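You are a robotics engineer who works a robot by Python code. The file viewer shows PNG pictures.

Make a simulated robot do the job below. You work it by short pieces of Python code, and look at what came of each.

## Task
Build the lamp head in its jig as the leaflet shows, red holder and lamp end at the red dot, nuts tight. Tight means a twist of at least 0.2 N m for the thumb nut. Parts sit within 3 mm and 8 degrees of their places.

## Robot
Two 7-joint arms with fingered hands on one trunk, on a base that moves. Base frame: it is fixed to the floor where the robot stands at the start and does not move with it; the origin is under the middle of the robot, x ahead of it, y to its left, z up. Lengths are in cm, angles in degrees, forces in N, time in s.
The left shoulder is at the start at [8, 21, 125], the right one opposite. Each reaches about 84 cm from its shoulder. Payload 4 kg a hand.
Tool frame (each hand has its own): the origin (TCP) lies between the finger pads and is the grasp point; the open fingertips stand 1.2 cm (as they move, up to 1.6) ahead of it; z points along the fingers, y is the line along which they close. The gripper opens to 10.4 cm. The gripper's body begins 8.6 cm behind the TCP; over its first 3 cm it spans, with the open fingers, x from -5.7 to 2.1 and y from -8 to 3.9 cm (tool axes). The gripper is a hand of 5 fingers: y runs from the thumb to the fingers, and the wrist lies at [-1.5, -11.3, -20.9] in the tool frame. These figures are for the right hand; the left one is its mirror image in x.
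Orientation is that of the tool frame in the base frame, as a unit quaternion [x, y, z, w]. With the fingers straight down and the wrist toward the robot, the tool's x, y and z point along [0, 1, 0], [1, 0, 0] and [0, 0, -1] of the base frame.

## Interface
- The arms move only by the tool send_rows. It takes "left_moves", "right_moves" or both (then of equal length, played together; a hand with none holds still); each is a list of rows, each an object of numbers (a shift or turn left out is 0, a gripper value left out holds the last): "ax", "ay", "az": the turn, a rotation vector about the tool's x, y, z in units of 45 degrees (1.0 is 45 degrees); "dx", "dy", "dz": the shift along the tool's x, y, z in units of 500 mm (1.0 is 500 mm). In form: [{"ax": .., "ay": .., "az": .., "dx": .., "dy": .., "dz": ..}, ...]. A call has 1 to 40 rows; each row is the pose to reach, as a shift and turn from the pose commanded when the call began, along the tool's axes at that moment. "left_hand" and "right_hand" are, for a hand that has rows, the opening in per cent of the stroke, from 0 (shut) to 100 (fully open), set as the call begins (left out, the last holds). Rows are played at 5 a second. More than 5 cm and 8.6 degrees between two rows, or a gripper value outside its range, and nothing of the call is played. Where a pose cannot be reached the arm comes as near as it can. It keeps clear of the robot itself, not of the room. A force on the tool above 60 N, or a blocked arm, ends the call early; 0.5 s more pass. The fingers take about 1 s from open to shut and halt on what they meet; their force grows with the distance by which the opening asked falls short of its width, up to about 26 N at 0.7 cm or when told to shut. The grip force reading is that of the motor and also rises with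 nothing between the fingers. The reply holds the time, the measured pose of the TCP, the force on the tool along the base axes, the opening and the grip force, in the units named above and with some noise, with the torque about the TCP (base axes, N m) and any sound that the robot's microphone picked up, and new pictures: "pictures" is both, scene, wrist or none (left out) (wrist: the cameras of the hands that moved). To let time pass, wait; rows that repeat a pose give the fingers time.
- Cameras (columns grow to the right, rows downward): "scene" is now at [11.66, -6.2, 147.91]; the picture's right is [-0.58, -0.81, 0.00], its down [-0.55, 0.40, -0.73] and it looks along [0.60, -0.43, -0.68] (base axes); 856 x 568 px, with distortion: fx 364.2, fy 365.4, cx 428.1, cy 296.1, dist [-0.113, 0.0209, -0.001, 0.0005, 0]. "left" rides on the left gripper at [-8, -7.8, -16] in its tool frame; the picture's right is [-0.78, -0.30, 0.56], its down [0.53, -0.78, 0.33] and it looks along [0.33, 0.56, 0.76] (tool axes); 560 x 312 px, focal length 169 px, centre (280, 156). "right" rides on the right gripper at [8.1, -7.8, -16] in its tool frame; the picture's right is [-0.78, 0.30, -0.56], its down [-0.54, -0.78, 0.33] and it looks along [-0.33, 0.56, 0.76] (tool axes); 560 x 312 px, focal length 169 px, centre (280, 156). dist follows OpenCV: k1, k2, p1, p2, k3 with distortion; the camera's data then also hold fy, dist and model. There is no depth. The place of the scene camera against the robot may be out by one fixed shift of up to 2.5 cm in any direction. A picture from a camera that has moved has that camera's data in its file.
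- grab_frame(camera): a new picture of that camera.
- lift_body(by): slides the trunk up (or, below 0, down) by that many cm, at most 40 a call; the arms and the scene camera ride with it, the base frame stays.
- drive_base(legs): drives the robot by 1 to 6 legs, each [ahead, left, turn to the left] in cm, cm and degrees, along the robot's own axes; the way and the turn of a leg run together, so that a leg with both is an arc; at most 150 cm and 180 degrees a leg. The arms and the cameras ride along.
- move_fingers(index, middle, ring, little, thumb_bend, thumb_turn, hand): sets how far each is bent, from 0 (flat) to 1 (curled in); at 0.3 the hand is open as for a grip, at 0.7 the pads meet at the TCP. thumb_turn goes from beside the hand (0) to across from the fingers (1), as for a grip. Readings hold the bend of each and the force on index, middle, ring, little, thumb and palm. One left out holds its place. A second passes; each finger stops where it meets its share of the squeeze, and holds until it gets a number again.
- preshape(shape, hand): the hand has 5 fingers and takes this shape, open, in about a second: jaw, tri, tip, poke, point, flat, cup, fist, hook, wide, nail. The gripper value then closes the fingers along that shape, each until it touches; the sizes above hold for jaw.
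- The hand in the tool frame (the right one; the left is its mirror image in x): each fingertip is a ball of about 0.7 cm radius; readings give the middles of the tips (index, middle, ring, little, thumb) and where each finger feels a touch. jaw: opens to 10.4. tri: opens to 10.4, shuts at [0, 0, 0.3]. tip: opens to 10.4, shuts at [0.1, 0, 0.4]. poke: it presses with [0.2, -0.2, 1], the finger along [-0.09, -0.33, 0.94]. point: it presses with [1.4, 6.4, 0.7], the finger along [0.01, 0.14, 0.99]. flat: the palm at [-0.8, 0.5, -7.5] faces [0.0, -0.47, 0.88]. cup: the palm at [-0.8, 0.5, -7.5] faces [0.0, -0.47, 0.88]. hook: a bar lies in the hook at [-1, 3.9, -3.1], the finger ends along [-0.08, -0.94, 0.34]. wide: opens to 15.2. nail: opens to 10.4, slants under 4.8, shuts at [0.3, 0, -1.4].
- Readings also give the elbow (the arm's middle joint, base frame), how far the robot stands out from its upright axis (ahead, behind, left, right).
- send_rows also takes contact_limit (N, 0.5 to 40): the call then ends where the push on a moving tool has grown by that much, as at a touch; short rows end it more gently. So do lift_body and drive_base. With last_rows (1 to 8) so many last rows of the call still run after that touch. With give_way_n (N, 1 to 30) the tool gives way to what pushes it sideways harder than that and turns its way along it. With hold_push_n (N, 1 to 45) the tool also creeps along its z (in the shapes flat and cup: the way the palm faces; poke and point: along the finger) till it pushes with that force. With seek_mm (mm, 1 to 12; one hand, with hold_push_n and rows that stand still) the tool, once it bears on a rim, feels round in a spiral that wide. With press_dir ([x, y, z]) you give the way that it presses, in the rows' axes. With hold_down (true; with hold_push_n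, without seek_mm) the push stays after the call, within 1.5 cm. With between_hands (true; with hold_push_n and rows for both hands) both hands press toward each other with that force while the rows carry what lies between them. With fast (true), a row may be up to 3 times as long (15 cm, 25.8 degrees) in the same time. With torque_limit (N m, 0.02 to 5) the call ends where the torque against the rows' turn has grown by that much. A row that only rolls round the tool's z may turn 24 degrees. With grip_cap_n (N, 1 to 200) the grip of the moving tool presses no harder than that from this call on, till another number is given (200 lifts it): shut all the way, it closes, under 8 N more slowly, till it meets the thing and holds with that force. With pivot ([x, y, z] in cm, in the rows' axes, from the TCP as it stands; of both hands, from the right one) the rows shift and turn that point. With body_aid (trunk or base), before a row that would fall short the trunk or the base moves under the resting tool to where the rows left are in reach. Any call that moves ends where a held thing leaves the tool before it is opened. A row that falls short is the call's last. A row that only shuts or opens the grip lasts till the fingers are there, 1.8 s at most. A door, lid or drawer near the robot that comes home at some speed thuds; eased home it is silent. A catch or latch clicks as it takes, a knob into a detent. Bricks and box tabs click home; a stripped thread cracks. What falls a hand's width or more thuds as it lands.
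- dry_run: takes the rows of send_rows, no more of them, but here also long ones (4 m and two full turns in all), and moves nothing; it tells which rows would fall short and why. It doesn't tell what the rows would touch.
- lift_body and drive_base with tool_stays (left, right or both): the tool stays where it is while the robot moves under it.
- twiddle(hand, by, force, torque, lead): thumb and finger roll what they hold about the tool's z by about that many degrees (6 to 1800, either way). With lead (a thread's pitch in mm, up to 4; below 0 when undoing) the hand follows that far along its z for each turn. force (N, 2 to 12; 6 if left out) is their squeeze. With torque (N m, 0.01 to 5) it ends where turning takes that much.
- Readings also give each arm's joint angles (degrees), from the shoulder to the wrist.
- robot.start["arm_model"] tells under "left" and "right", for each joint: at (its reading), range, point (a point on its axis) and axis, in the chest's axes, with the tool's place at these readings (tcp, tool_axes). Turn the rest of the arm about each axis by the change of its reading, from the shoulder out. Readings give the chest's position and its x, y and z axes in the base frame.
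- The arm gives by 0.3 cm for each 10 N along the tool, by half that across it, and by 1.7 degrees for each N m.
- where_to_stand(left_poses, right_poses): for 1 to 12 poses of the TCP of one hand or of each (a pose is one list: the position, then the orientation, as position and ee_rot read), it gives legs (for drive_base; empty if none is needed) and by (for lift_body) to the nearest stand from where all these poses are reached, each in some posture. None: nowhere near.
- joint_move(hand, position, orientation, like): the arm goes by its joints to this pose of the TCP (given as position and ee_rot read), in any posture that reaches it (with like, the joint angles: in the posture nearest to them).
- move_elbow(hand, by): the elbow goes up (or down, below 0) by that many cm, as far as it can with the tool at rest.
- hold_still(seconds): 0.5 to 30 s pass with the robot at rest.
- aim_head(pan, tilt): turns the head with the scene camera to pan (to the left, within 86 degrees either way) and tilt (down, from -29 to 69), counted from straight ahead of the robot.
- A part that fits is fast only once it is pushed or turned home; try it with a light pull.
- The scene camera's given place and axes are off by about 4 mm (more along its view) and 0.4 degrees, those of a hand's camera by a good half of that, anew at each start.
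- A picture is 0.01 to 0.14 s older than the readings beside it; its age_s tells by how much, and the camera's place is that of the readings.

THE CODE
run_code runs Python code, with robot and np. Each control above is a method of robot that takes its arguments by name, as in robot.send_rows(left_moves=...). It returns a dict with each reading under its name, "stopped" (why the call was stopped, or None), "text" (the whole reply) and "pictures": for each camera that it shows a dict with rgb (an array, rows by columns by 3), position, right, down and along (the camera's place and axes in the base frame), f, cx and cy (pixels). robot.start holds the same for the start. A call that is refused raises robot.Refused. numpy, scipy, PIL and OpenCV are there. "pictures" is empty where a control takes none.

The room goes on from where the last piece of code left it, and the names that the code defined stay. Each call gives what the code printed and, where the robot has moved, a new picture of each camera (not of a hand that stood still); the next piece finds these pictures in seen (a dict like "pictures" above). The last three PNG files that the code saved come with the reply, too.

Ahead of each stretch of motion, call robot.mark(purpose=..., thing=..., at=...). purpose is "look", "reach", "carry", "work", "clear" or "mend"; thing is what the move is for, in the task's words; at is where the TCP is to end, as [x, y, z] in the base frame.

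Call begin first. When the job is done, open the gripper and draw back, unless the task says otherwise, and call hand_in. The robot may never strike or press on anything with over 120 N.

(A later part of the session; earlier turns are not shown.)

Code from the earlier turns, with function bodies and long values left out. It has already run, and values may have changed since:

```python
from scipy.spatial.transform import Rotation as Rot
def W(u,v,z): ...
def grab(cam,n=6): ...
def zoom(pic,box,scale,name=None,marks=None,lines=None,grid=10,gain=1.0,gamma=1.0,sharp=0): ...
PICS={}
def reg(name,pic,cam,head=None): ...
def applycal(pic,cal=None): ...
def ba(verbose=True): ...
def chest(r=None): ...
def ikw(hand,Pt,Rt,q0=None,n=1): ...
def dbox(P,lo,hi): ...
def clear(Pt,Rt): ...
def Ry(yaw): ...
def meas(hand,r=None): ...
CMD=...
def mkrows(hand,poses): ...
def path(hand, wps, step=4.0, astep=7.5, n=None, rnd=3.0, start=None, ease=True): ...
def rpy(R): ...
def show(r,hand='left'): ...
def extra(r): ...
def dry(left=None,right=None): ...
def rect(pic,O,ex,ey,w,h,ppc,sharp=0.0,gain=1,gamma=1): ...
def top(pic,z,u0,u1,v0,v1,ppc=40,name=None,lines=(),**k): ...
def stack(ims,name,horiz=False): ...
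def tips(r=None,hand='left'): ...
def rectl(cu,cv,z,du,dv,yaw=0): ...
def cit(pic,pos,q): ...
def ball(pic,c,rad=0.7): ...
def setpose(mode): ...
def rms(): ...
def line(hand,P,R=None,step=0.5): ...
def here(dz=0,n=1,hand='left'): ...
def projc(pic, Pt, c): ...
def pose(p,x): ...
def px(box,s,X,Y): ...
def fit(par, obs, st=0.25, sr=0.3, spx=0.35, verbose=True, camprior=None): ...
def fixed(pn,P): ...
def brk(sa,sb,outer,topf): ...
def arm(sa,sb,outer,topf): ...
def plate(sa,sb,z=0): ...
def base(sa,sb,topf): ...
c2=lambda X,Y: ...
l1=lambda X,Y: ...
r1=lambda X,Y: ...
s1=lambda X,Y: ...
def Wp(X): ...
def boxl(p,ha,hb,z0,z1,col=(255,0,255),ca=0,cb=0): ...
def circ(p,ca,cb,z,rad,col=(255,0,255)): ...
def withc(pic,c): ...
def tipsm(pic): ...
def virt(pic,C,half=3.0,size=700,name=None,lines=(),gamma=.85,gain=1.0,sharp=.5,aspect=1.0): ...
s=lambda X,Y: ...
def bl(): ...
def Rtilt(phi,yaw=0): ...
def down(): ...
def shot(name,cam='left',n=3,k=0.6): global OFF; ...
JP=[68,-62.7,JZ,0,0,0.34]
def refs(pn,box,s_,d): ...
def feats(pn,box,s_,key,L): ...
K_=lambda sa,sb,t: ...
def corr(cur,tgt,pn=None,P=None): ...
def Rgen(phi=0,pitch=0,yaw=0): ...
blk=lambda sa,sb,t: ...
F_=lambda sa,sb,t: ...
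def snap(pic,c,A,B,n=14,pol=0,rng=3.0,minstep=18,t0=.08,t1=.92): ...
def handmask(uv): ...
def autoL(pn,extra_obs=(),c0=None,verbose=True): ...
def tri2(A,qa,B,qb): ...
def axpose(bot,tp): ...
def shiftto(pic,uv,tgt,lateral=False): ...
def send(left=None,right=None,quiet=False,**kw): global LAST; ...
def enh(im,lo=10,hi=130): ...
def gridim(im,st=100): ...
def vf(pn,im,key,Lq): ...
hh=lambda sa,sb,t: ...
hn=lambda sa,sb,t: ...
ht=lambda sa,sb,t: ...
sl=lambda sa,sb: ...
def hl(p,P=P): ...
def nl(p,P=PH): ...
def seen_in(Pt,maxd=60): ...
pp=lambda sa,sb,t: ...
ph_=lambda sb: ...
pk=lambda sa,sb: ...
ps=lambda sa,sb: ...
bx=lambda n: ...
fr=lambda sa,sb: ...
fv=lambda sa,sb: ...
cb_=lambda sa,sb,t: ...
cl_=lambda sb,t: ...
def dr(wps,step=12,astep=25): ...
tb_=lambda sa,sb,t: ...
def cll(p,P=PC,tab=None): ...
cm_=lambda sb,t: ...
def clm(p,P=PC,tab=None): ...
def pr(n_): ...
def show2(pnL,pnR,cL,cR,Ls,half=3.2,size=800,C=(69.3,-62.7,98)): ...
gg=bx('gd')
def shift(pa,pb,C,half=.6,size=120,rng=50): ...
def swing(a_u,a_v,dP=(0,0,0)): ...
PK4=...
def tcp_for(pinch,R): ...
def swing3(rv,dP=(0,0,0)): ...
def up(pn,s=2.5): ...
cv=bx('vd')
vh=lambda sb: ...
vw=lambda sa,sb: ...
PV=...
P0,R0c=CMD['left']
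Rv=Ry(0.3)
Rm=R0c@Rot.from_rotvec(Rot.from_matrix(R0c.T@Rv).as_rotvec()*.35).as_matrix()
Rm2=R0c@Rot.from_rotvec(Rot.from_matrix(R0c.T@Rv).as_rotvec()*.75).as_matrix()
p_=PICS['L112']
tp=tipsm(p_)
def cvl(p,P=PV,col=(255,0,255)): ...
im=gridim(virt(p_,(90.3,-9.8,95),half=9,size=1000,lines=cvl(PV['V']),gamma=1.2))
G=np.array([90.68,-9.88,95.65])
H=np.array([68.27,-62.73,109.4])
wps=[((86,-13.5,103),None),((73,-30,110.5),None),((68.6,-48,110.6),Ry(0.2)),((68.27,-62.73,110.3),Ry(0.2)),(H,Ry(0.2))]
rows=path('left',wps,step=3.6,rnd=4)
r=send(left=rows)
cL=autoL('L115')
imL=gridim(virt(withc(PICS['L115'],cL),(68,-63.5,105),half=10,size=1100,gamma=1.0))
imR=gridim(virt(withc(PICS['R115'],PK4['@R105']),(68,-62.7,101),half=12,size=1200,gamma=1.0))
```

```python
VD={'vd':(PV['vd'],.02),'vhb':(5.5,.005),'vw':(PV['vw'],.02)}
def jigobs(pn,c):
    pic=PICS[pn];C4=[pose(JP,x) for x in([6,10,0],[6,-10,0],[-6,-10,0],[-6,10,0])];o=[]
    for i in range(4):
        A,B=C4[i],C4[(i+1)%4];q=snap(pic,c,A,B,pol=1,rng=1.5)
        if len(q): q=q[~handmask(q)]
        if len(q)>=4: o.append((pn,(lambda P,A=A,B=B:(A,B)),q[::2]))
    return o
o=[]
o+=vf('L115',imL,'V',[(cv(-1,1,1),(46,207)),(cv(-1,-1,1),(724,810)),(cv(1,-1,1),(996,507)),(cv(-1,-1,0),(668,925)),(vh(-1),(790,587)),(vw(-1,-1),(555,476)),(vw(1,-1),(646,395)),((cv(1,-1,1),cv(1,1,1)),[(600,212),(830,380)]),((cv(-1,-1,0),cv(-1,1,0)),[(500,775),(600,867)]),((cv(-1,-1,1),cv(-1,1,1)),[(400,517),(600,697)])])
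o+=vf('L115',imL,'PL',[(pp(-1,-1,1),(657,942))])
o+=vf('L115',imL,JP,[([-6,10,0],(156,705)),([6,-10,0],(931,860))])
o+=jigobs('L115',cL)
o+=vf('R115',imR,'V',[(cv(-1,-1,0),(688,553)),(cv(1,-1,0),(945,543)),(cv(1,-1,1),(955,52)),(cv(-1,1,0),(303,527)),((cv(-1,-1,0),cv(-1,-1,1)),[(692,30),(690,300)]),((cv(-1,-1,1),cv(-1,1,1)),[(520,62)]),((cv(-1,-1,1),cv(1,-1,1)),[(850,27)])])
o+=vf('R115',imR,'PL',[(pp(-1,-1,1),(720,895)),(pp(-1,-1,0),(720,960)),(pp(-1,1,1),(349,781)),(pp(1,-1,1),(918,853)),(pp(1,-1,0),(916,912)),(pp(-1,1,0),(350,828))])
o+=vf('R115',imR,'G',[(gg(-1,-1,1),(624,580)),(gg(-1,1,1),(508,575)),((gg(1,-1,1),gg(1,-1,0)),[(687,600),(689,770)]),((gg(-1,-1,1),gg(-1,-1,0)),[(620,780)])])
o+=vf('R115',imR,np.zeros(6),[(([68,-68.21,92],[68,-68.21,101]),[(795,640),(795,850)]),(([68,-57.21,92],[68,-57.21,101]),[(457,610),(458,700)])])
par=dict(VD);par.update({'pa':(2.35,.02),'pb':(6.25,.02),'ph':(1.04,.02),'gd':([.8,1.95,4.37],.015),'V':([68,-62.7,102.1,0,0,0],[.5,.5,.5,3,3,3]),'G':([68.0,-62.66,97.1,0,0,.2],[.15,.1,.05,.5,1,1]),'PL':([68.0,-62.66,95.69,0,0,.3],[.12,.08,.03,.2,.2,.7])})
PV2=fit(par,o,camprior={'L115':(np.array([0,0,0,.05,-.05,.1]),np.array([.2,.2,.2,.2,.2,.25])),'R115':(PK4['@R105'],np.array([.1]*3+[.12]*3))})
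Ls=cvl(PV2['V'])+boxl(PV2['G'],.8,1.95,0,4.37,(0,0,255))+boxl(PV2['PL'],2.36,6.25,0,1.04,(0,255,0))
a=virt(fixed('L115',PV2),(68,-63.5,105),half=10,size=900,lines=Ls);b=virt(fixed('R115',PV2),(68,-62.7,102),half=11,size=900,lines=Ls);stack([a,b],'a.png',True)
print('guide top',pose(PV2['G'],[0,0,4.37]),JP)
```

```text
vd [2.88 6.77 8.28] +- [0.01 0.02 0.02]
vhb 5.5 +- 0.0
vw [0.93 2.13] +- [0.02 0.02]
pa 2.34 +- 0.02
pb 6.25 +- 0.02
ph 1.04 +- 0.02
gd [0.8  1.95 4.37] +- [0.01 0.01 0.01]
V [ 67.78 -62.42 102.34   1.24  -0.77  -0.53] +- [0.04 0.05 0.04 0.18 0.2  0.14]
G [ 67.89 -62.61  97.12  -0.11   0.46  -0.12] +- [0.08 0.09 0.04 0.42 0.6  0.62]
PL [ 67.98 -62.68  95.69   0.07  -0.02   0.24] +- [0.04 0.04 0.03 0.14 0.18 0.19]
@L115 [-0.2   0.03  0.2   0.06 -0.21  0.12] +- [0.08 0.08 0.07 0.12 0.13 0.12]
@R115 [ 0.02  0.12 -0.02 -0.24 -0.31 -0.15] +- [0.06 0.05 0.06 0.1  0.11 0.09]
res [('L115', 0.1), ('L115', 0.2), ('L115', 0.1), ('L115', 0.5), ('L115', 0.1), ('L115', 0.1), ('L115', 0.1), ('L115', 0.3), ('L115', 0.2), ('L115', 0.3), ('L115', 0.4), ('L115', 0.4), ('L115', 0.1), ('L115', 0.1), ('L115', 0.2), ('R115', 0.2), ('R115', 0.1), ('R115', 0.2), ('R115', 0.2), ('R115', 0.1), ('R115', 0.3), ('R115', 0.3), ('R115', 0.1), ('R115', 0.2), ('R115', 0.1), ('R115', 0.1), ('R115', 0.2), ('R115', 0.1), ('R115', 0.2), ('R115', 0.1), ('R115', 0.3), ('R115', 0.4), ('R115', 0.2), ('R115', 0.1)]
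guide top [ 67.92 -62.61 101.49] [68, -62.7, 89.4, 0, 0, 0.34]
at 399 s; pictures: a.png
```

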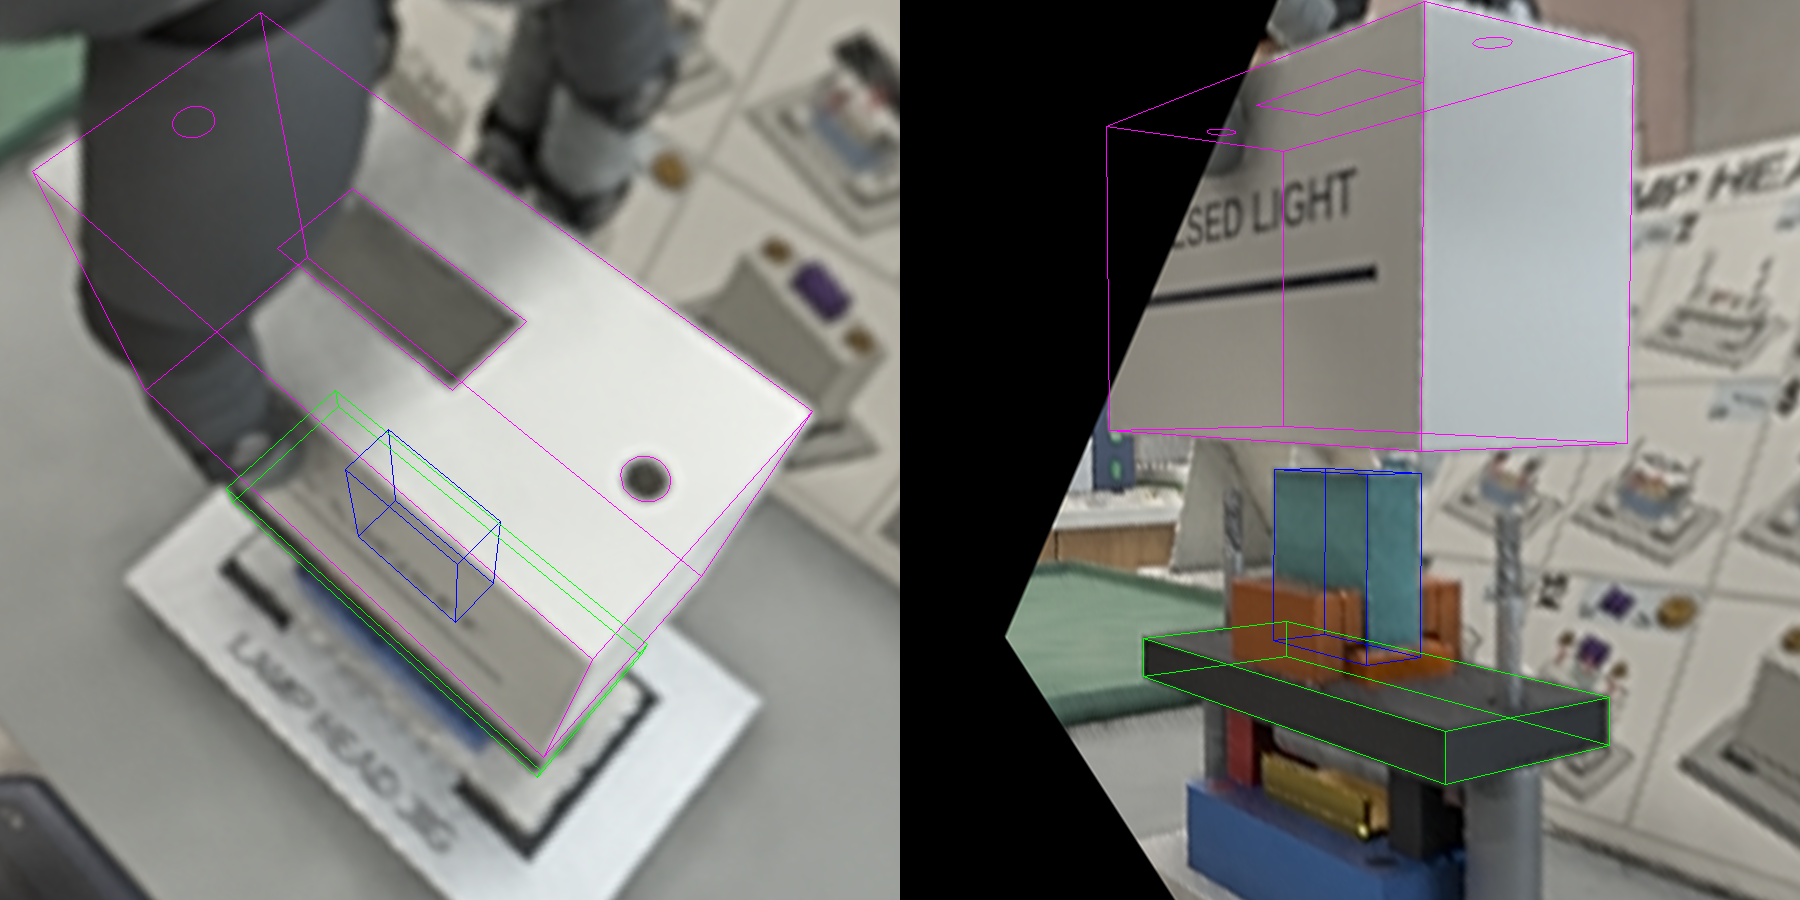

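```python
tgt=np.array([67.98,-62.68,97.25,0,0,.25])
Pn,Rn=corr(PV2['V'],tgt,'L115',PV2);print(Pn)
rows=path('left',[(Pn+[0,0,3.8],Rn),(Pn,Rn)],step=1.0,rnd=.5)
r=send(left=rows)
shot('L116','left',8,k=1);shot('R116','right',10)
cL=autoL('L116')
Ls=cvl(tgt)+boxl(PV2['PL'],2.36,6.25,0,1.04,(0,255,0))
imL=gridim(virt(withc(PICS['L116'],cL),(68,-63.5,100),half=10,size=1100,gamma=1.0,lines=Ls));imL.save('a.png')
imR=gridim(virt(withc(PICS['R116'],PV2['@R115']),(68,-62.7,99),half=9,size=1200,gamma=1.0,lines=Ls));imR.save('b.png')
```

```text
[ 68.57 -62.83 104.31]
left t 400.8 stop: None | P [ 68.45 -62.79 104.22] rot [-0.94  0.66  0.9 ] dCmd [-0.11  0.04 -0.09] F [ 0.09  0.35 -1.5 ] Tq [0.03 0.   0.02] w 4.95 gf 14.6 ff [7.7, 7.5, 0.1, 0.0, 15.2, 0.0]
   > left_touch: [[-0.9, 2.62, 0.37], [0.85, 2.63, 0.35], -, -, [-0.04, -3.22, 0.36]]
   > left joints allow a turn about the tool's z of: [140.0, -50.0]
L116 cmd [ 68.57 -62.83 104.31] reading-cmd [-0.11  0.04 -0.09] cam-cmd [-0.23 -0.09 -0.13] OFF [-0.17 -0.03 -0.11]
L116 corr [-0.08  0.1   0.2   0.13 -0.05  0.11] [(3, 0.08, 0.08), (14, -0.0, 0.1), (12, 0.02, 0.08)]
at 401 s; pictures: scene, left, a.png, b.png
```

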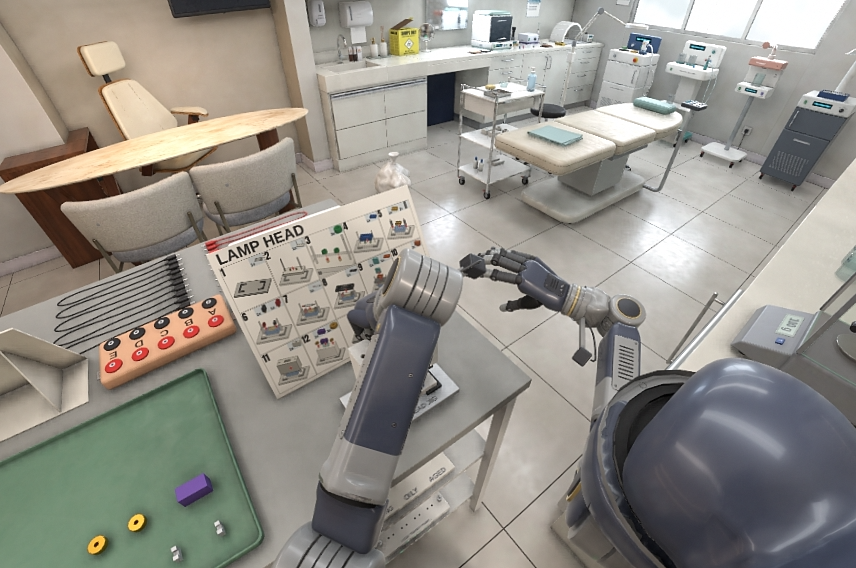

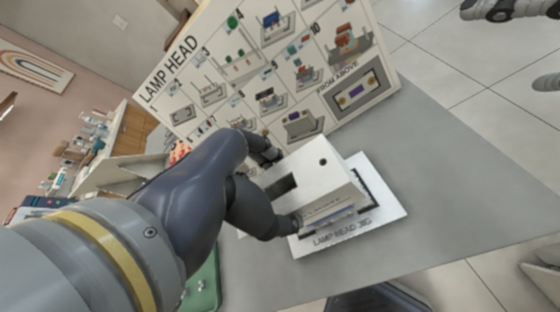

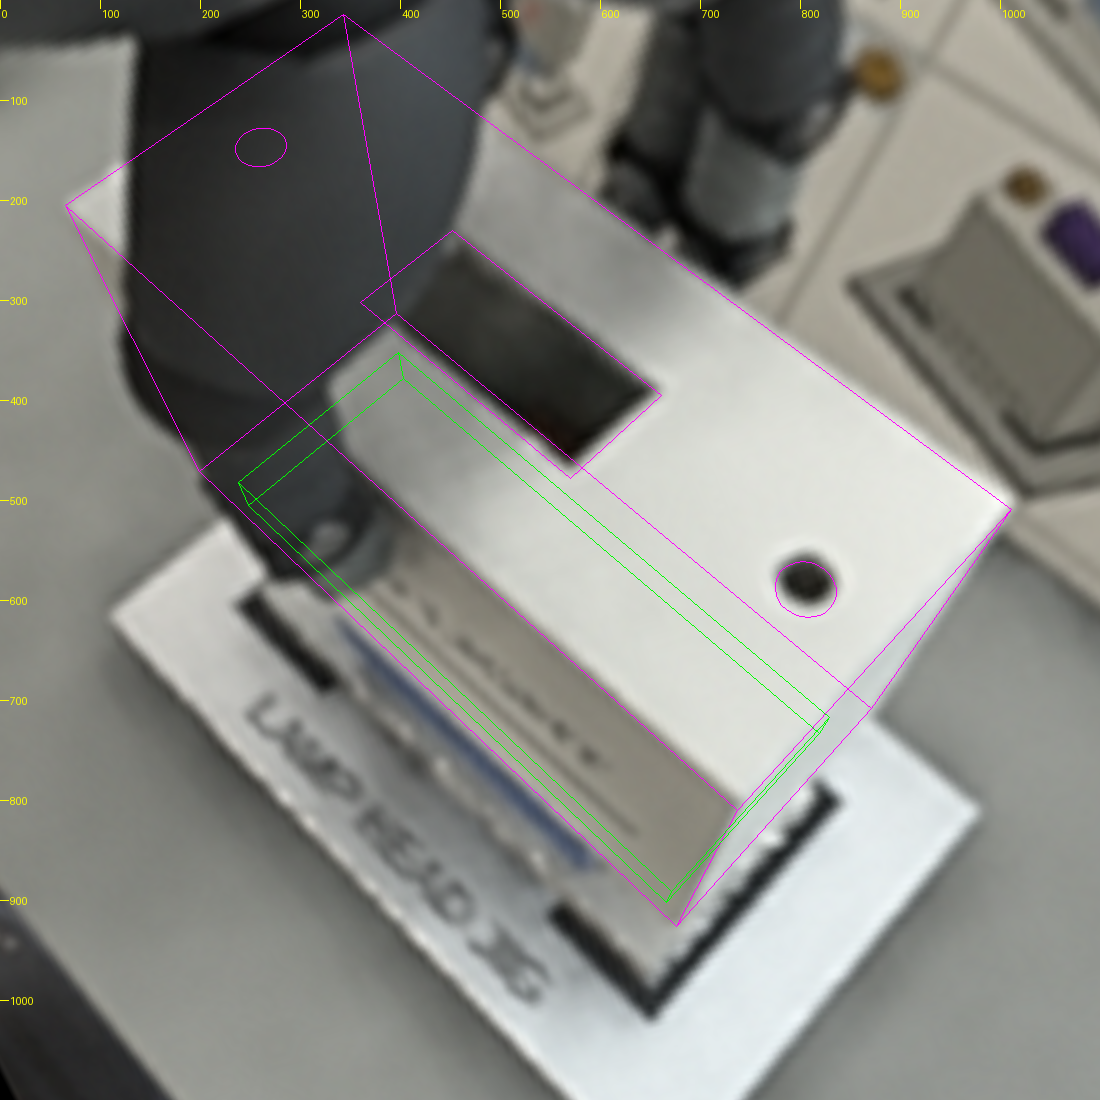

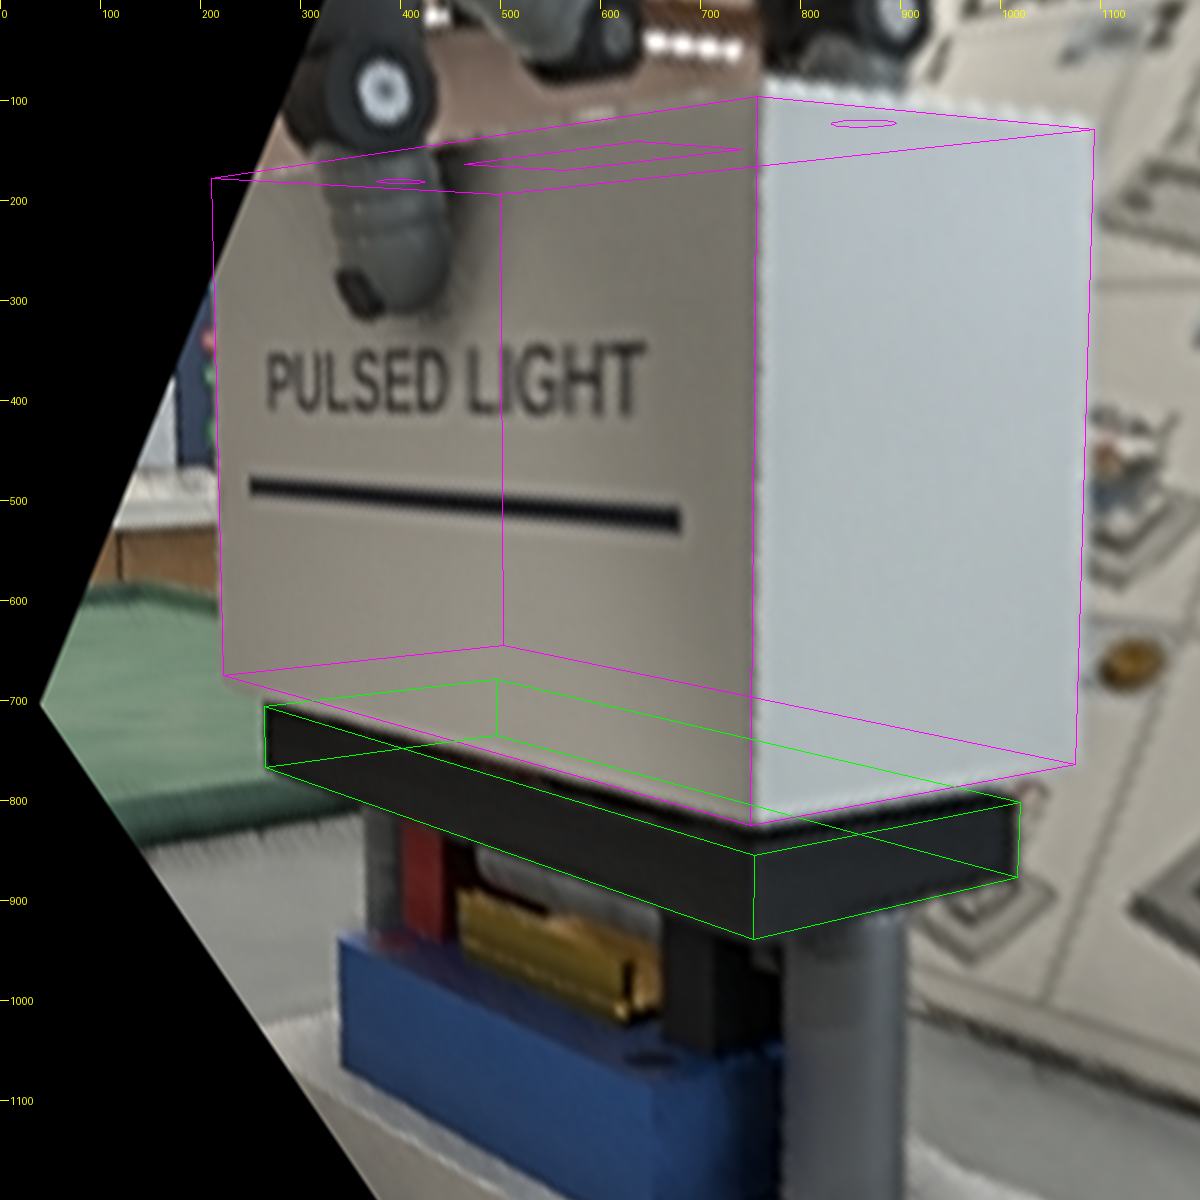

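```python
P0,R0c=CMD['left']
dzs=[.3,.6,.9,1.3,1.8,2.3,2.8,3.2,3.5,3.75,4.0,4.25,4.5,4.8,5.2,5.6,5.9,6.15,6.35,6.55,6.75]
r=send(left=[(P0+[-0.02,0,-d],R0c) for d in dzs],contact_limit=3.5)
print(CMD['left'][0]-P0)
shot('L117','left',8,k=1);shot('R117','right',10)
cL=autoL('L117')
t2=tgt+[0,0,CMD['left'][0][2]-P0[2],0,0,0]
Ls=cvl(t2)
imL=gridim(virt(withc(PICS['L117'],cL),(68,-63.5,96),half=10,size=1100,gamma=1.0,lines=Ls));imL.save('a.png')
imR=gridim(virt(withc(PICS['R117'],PV2['@R115']),(68,-62.7,97),half=9,size=1200,gamma=1.0,lines=Ls));imR.save('b.png')
```

```text
left t 405.3 stop: stopped in row 20 (left hand): the force on the tool changed by as much as was asked; the commanded pose now lies on the row's line, as far along as the tool got | P [ 68.37 -62.77  98.14] rot [-1.    0.57  0.9 ] dCmd [-0.18  0.06 -0.11] F [ 0.13 -0.06 -0.2 ] Tq [ 0.03 -0.01  0.  ] w 4.98 gf 15.0 ff [7.8, 7.5, 0.1, 0.1, 15.2, 0.0]
   > left_touch: [[-0.89, 2.66, 0.44], [0.95, 2.65, 0.42], -, -, [0.01, -3.26, 0.41]]
   > left joints allow a turn about the tool's z of: [130.0, -50.0]
   > stopped in row 20 (left hand): the force on the tool changed by as much as was asked; the commanded pose now lies on the row's line, as far along as the tool got
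[-0.02  0.   -6.06]
L117 cmd [ 68.55 -62.83  98.25] reading-cmd [-0.18  0.06 -0.11] cam-cmd [-0.08 -0.05 -0.05] OFF [-0.13  0.01 -0.08]
L117 corr [-0.13  0.1   0.19  0.1  -0.04  0.09] [(2, 0.11, 0.11), (14, -0.01, 0.01), (12, -0.02, 0.11)]
at 405 s; pictures: scene, left, a.png, b.png
```

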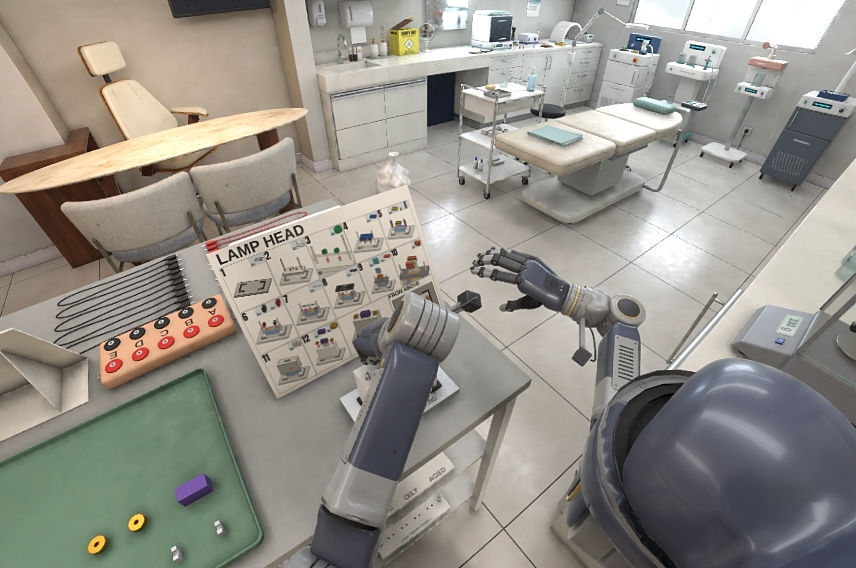

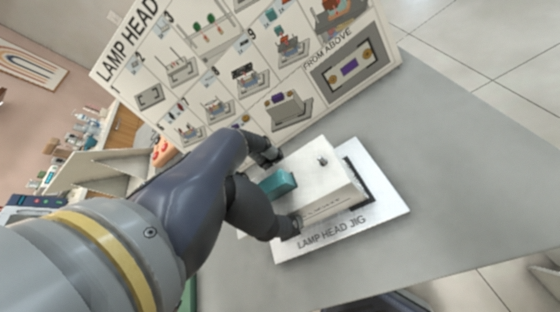

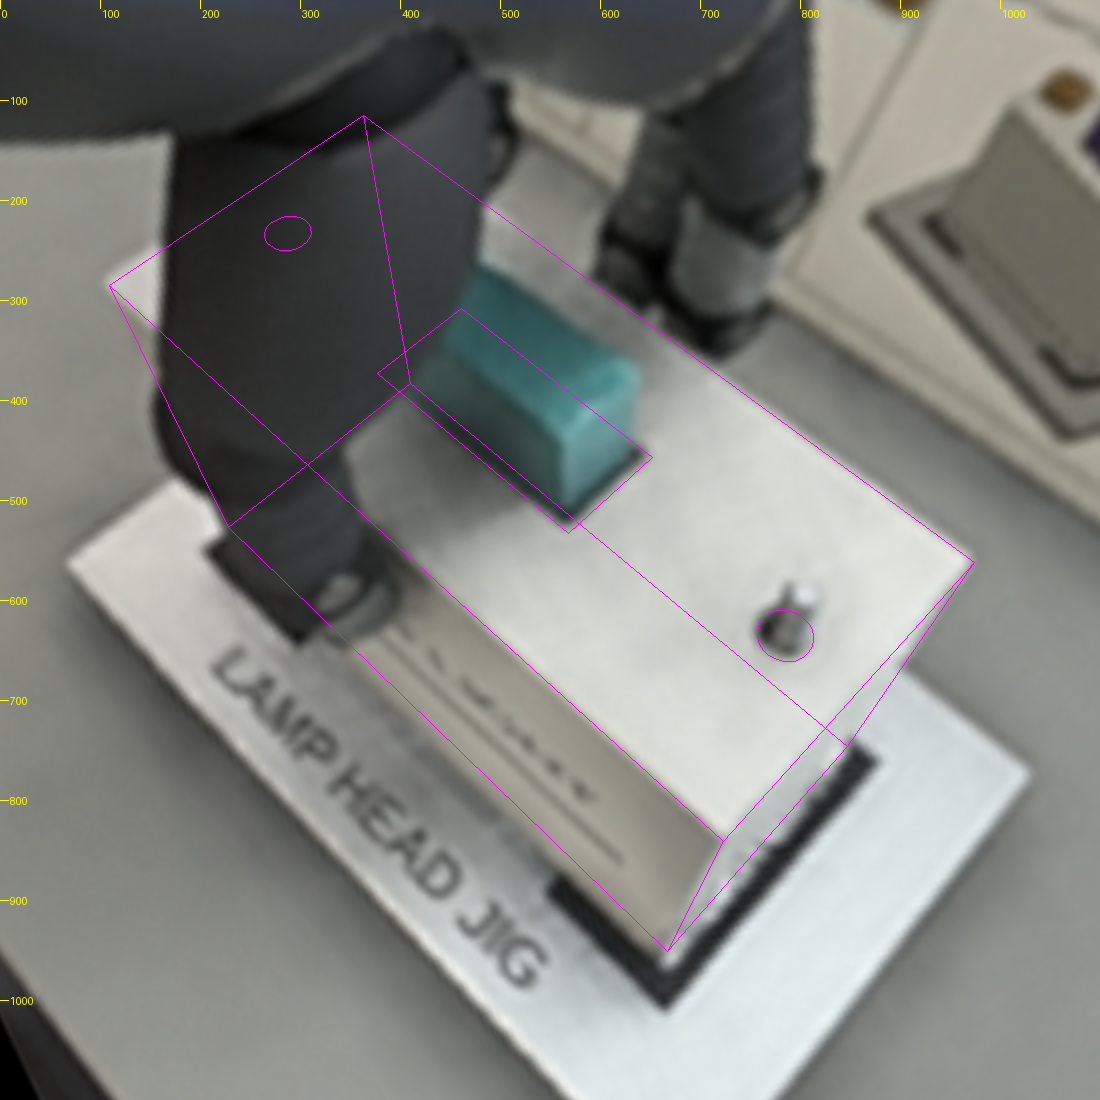

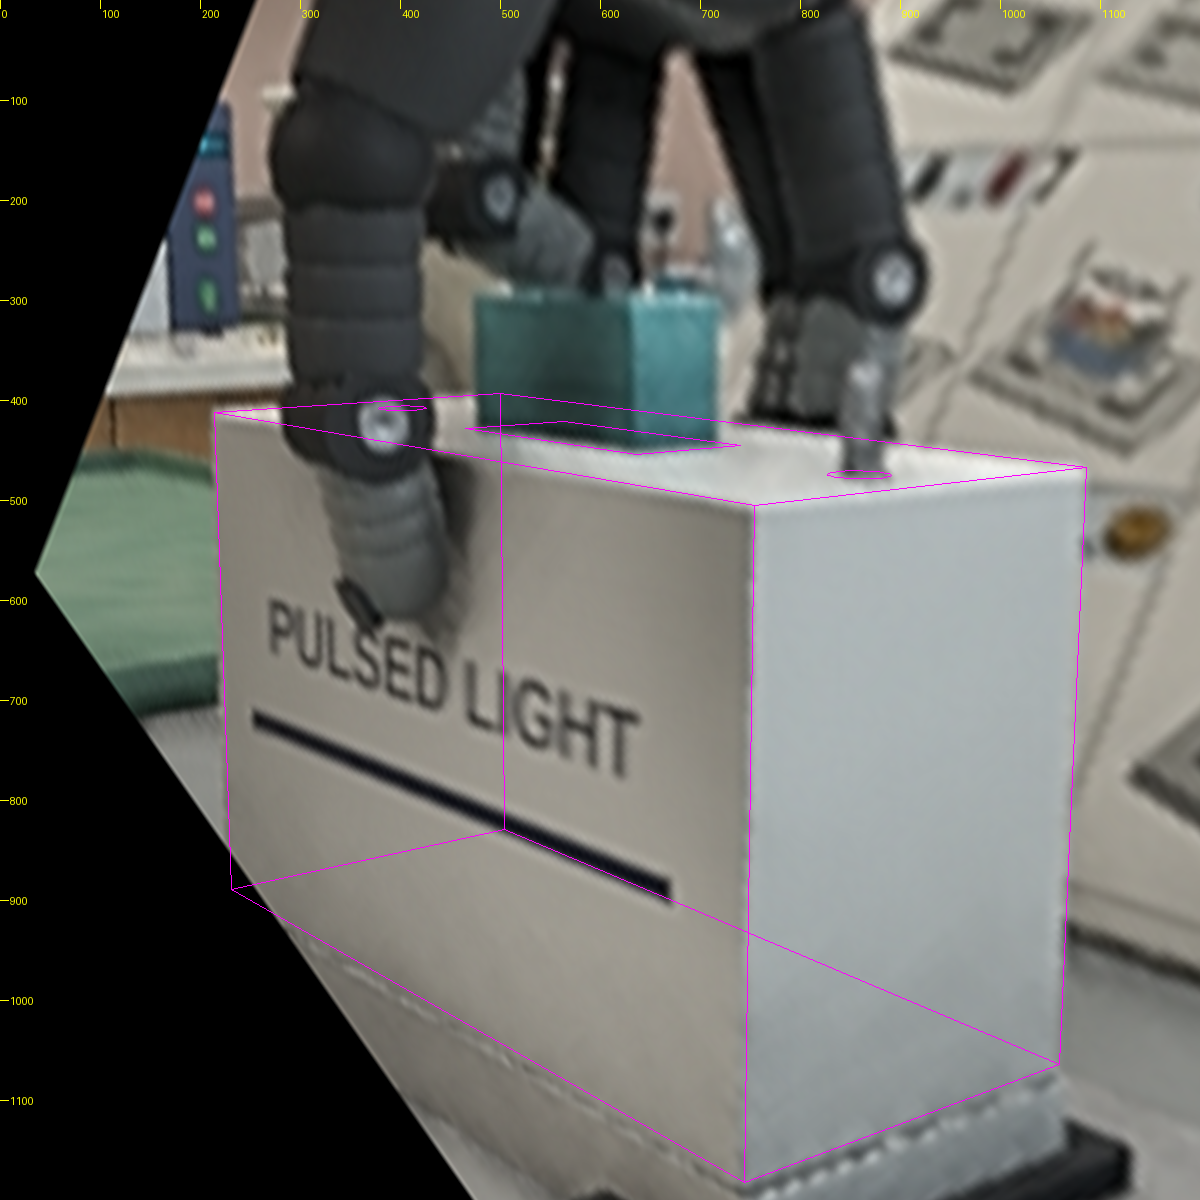

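```python
L=seen_in((72,-24.7,90),36);print([(k,d,[int(x) for x in q],[int(x) for x in p_]) for k,d,q,p_ in L])
shot('S117','scene',8)
imsK={}
for pn in ['L72','L74','L66','L68','L78','S117']:
    imsK[pn]=gridim(virt(PICS[pn],(72,-24.7,89.5),half=4,size=600,gamma=.8))
stack([imsK[k] for k in ['L72','L74','L66']],'a.png',True);stack([imsK[k] for k in ['L68','L78','S117']],'b.png',True)
```

```text
[('L11', 28, [498, 83], [64, -10, 112]), ('L12', 24, [530, 42], [64, -10, 107]), ('L16', 23, [529, 40], [64, -10, 107]), ('L36', 26, [371, 195], [67, -26, 115]), ('L37', 18, [340, 185], [66, -27, 107]), ('L38', 17, [336, 184], [66, -27, 105]), ('L39', 19, [345, 191], [67, -27, 108]), ('L40', 33, [219, 217], [60, -48, 109]), ('L66', 25, [282, 138], [56, -32, 108]), ('L67', 23, [273, 132], [56, -32, 106]), ('L68', 25, [281, 137], [56, -32, 108]), ('L72', 19, [339, 265], [72, -31, 108]), ('L73', 17, [330, 268], [72, -31, 105]), ('L74', 19, [339, 264], [72, -31, 108]), ('L77', 17, [545, 194], [73, -18, 106]), ('L79', 17, [539, 194], [73, -18, 106])]
at 405 s; pictures: a.png, b.png
```

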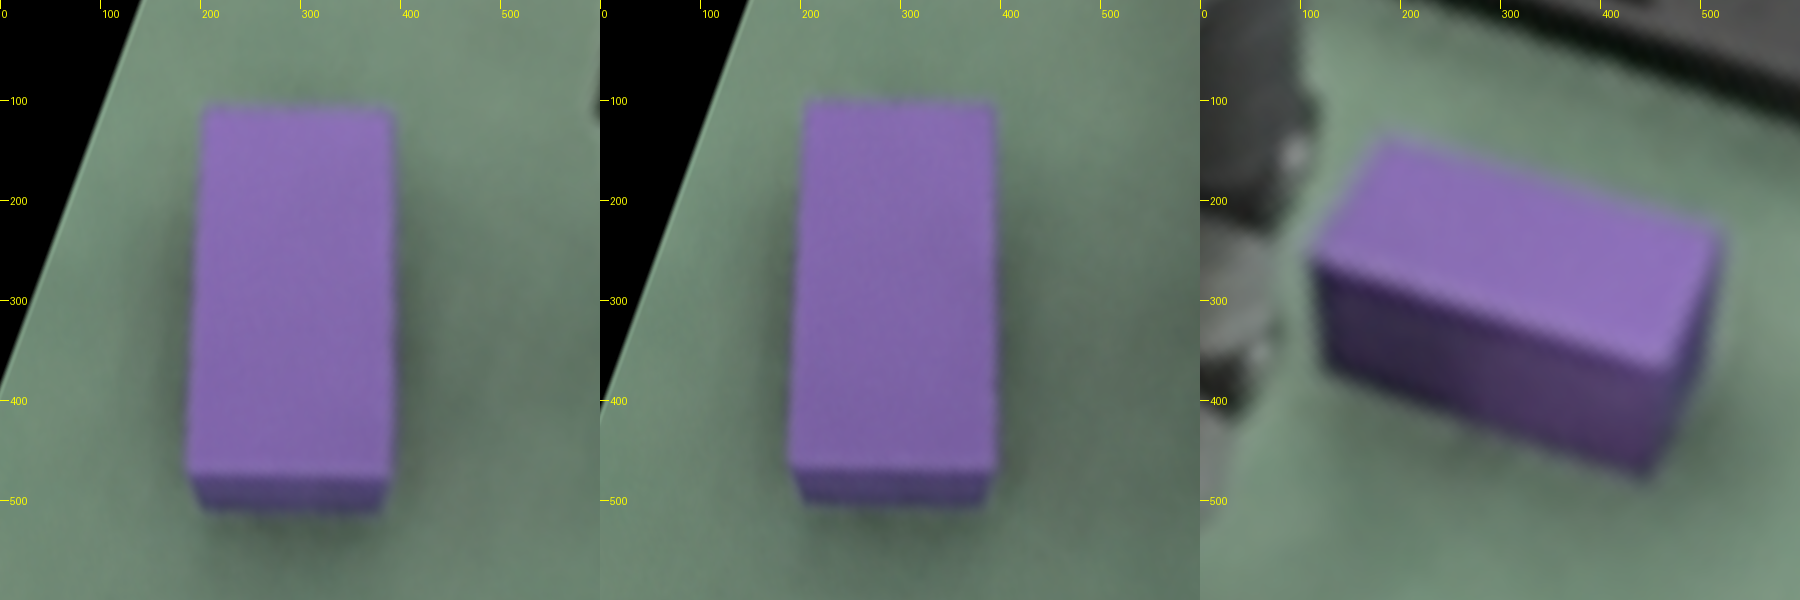

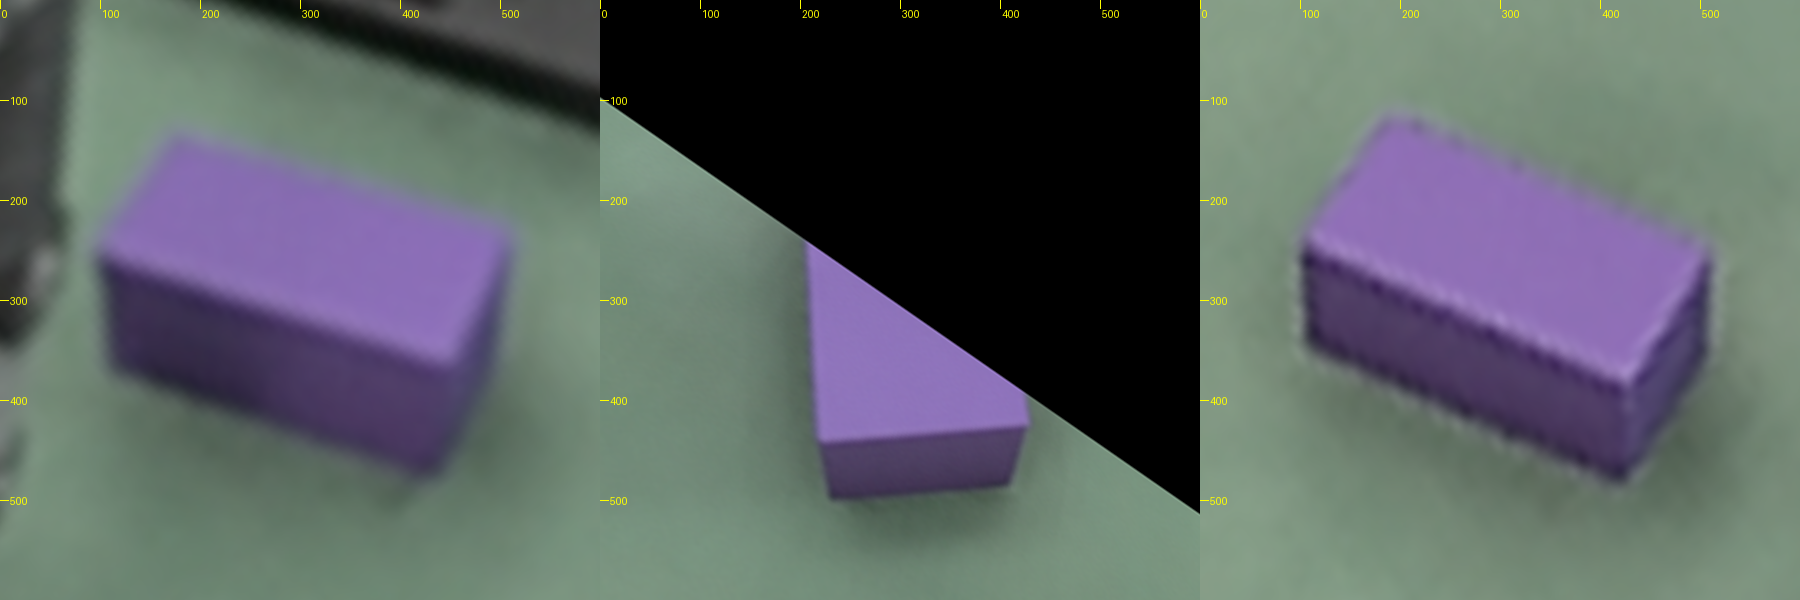

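```python
kp=bx('kd');o=[]
o+=vf('L72',imsK['L72'],'K',[(kp(-1,1,1),(203,104)),(kp(1,1,1),(394,108)),(kp(-1,-1,1),(186,476)),(kp(1,-1,1),(394,479)),(kp(-1,-1,0),(202,513)),(kp(1,-1,0),(381,515))])
o+=vf('L74',imsK['L74'],'K',[(kp(-1,1,1),(205,100)),(kp(1,1,1),(396,102)),(kp(-1,-1,1),(188,468)),(kp(1,-1,1),(397,472)),(kp(-1,-1,0),(203,507)),(kp(1,-1,0),(384,509))])
o+=vf('L66',imsK['L66'],'K',[(kp(1,1,1),(185,134)),(kp(-1,1,1),(106,255)),(kp(-1,-1,1),(463,373)),(kp(1,-1,1),(530,231)),(kp(-1,1,0),(125,372)),(kp(-1,-1,0),(447,485))])
o+=vf('L68',imsK['L68'],'K',[(kp(1,1,1),(175,133)),(kp(-1,1,1),(96,253)),(kp(-1,-1,1),(448,365)),(kp(1,-1,1),(516,231)),(kp(-1,1,0),(113,372)),(kp(-1,-1,0),(435,482))])
o+=vf('L78',imsK['L78'],'K',[(kp(1,1,1),(218,443)),(kp(-1,1,1),(429,426)),(kp(1,1,0),(230,500)),(kp(-1,1,0),(410,486))])
o+=vf('S117',imsK['S117'],'K',[(kp(1,1,1),(192,110)),(kp(-1,1,1),(102,238)),(kp(-1,-1,1),(428,385)),(kp(1,-1,1),(515,248)),(kp(-1,1,0),(107,350)),(kp(-1,-1,0),(422,487)),(kp(1,-1,0),(508,352))])
cp={k:(np.zeros(6),np.array([.13]*3+[.2]*3)) for k in imsK};cp['S117']=(np.zeros(6),np.array([.5]*3+[.4]*3))
PKp=fit({'K':([72,-24.7,88.42,0,0,0],[.5,.5,.05,.05,.05,5]),'kd':([1.3,2.5,2.2],.4)},o,camprior=cp)
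for c in [(71.85,-15.3,89.3),(71.85,-9.3,89.3)]:
    L=seen_in(c,30);print([(k,d,[int(x) for x in q],[int(x) for x in p_]) for k,d,q,p_ in L])
```

```text
K [ 71.94 -24.89  88.41   0.    -0.01   0.13] +- [0.07 0.07 0.05 0.05 0.05 0.17]
kd [1.22 2.42 2.38] +- [0.01 0.01 0.03]
@L66 [0.01 0.05 0.07 0.02 0.01 0.08] +- [0.1  0.09 0.1  0.18 0.17 0.18]
@L68 [-0.01 -0.07  0.09 -0.03 -0.02 -0.02] +- [0.1  0.09 0.1  0.18 0.17 0.18]
@L72 [ 0.    0.1  -0.12 -0.02  0.04 -0.09] +- [0.08 0.08 0.09 0.18 0.18 0.17]
@L74 [-0.01  0.01 -0.1  -0.03  0.03 -0.03] +- [0.08 0.08 0.09 0.18 0.18 0.17]
@L78 [ 0.02 -0.07  0.13 -0.01  0.02  0.03] +- [0.08 0.08 0.09 0.18 0.17 0.18]
@S117 [-0.06 -0.08 -0.03 -0.08 -0.05  0.13] +- [0.36 0.35 0.38 0.28 0.28 0.3 ]
res [('L72', 0.2), ('L72', 0.1), ('L72', 0.2), ('L72', 0.1), ('L72', 0.3), ('L72', 0.2), ('L74', 0.1), ('L74', 0.2), ('L74', 0.1), ('L74', 0.1), ('L74', 0.2), ('L74', 0.1), ('L66', 0.2), ('L66', 0.1), ('L66', 0.4), ('L66', 0.2), ('L66', 0.5), ('L66', 0.3), ('L68', 0.1), ('L68', 0.2), ('L68', 0.2), ('L68', 0.1), ('L68', 0.4), ('L68', 0.3), ('L78', 0.1), ('L78', 0.1), ('L78', 0.3), ('L78', 0.2), ('S117', 0.1), ('S117', 0.2), ('S117', 0.1), ('S117', 0.1), ('S117', 0.3), ('S117', 0.2), ('S117', 0.0)]
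[('L11', 25, [401, 142], [64, -10, 112]), ('L12', 20, [402, 125], [64, -10, 107]), ('L13', 17, [401, 110], [64, -10, 104]), ('L14', 17, [399, 109], [64, -10, 104]), ('L15', 17, [402, 107], [64, -10, 104]), ('L16', 20, [400, 124], [64, -10, 107]), ('L34', 19, [511, 201], [72, -9, 108]), ('L35', 18, [530, 197], [72, -9, 106]), ('L36', 28, [314, 225], [67, -26, 115]), ('L37', 22, [273, 227], [66, -27, 107]), ('L38', 21, [266, 228], [66, -27, 105]), ('L39', 23, [280, 230], [67, -27, 108]), ('L44', 28, [536, 66], [64, 2, 111]), ('L56', 30, [464, 15], [56, 1, 108]), ('L66', 29, [241, 172], [56, -32, 108]), ('L67', 28, [231, 169], [56, -32, 106]), ('L68', 29, [240, 172], [56, -32, 108]), ('L72', 25, [269, 300], [72, -31, 108]), ('L74', 24, [267, 301], [72, -31, 108]), ('L77', 17, [379, 254], [73, -18, 106]), ('L78', 15, [373, 257], [73, -18, 104]), ('L79', 17, [378, 253], [73, -18, 106])]
[('L11', 24, [354, 168], [64, -10, 112]), ('L12', 19, [345, 158], [64, -10, 107]), ('L13', 17, [337, 150], [64, -10, 104]), ('L14', 16, [334, 150], [64, -10, 104]), ('L15', 16, [336, 149], [64, -10, 104]), ('L16', 19, [342, 158], [64, -10, 107]), ('L19', 14, [378, 93], [64, -11, 101]), ('L20', 12, [363, 83], [64, -11, 99]), ('L21', 12, [363, 83], [64, -11, 99]), ('L22', 14, [384, 91], [64, -11, 101]), ('L23', 13, [343, 110], [64, -13, 99]), ('L24', 13, [340, 107], [64, -13, 99]), ('L25', 13, [340, 107], [64, -13, 99]), ('L34', 18, [418, 235], [72, -9, 108]), ('L35', 16, [421, 236], [72, -9, 106]), ('L37', 26, [238, 246], [66, -27, 107]), ('L38', 25, [230, 248], [66, -27, 105]), ('L39', 27, [246, 248], [67, -27, 108]), ('L44', 25, [459, 108], [64, 2, 111]), ('L45', 23, [467, 94], [64, 1, 108]), ('L49', 28, [520, 76], [64, 6, 111]), ('L54', 27, [406, 58], [56, 1, 109]), ('L55', 26, [405, 43], [56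, 1, 107]), ('L56', 27, [405, 57], [56, 1, 108]), ('L77', 18, [312, 277], [73, -18, 106]), ('L78', 17, [300, 282], [73, -18, 104]), ('L79', 19, [313, 276], [73, -18, 106]), ('L89', 30, [277, 187], [49, 3, 103]), ('L90', 29, [276, 188], [49, 3, 103]), ('L93', 24, [407, 286], [64, -5, 111]), ('L94', 23, [408, 283], [64, -5, 111]), ('L95', 24, [405, 283], [64, -5, 111]), ('L96', 18, [432, 297], [74, -5, 106]), ('L97', 18, [433, 297], [74, -5, 106]), ('L98', 19, [422, 292], [75, -5, 108])]
at 405 s; pictures: none, as the robot has not moved
```

```python
P0,R0c=CMD['left']
robot.mark(purpose='clear',thing='cover',at=[float(x) for x in W(P0[0],P0[1]+1,103)])
r=send(left=here(0,2)+here(.4)+here(1.6)+[(P0+[0,.3,3.2],R0c),(P0+[0,1.2,4.8],R0c)],left_hand=72)
Rk=Ry(0.1);H=np.array([72.25,-24.95,93.0])
robot.mark(purpose='reach',thing='cap',at=[float(x) for x in W(72.25,-24.95,90.15)])
rows=path('left',[((69,-50,104),Rk),((71.8,-28,98),Rk),(H,Rk)],step=4,rnd=4)
r=send(left=rows,left_hand=50)
shot('L118','left',6);shot('R118','right',8)
p_=PICS['L118'];tp=tipsm(p_);print(tp[[0,1,4]])
def kpl(p,P=PKp,col=(255,0,255)): return boxl(p,P['kd'][0],P['kd'][1],0,P['kd'][2],col)
im=gridim(virt(p_,(72,-24.9,90.5),half=5,size=800,lines=kpl(PKp['K'])));im.save('a.png')
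imR=gridim(virt(withc(PICS['R118'],PV2['@R115']),(68,-62.7,96),half=9,size=1200,gamma=1.0));imR.save('b.png')
```

```text
left t 408.0 stop: None | P [ 68.33 -61.46 102.92] rot [-1.1   0.63  0.9 ] dCmd [-0.22  0.16 -0.13] F [-0.42  0.59 -1.1 ] Tq [-0.03  0.01 -0.01] w 7.6 gf 0.0 ff [0.0, 0.1, 0.0, 0.0, 0.0, 0.0]
   > left joints allow a turn about the tool's z of: [140.0, -60.0]
left t 411.6 stop: None | P [ 71.93 -24.9   92.78] rot [-0.25  0.04  0.23] dCmd [-0.32  0.05 -0.22] F [-0.45  0.37 -1.  ] Tq [-0.02 -0.01 -0.01] w 5.15 gf 0.0 ff [0.0, 0.0, 0.1, 0.0, 0.0, 0.0]
   > left joints allow a turn about the tool's z of: [210.0, -190.0]
L118 cmd [ 72.25 -24.95  93.  ] reading-cmd [-0.32  0.05 -0.22] cam-cmd [-0.37 -0.   -0.26] OFF [-0.26  0.02 -0.18]
[[ 75.28 -25.69  92.38]
 [ 75.28 -23.99  92.41]
 [ 68.68 -24.9   92.6 ]]
at 412 s; pictures: scene, left, a.png, b.png
```

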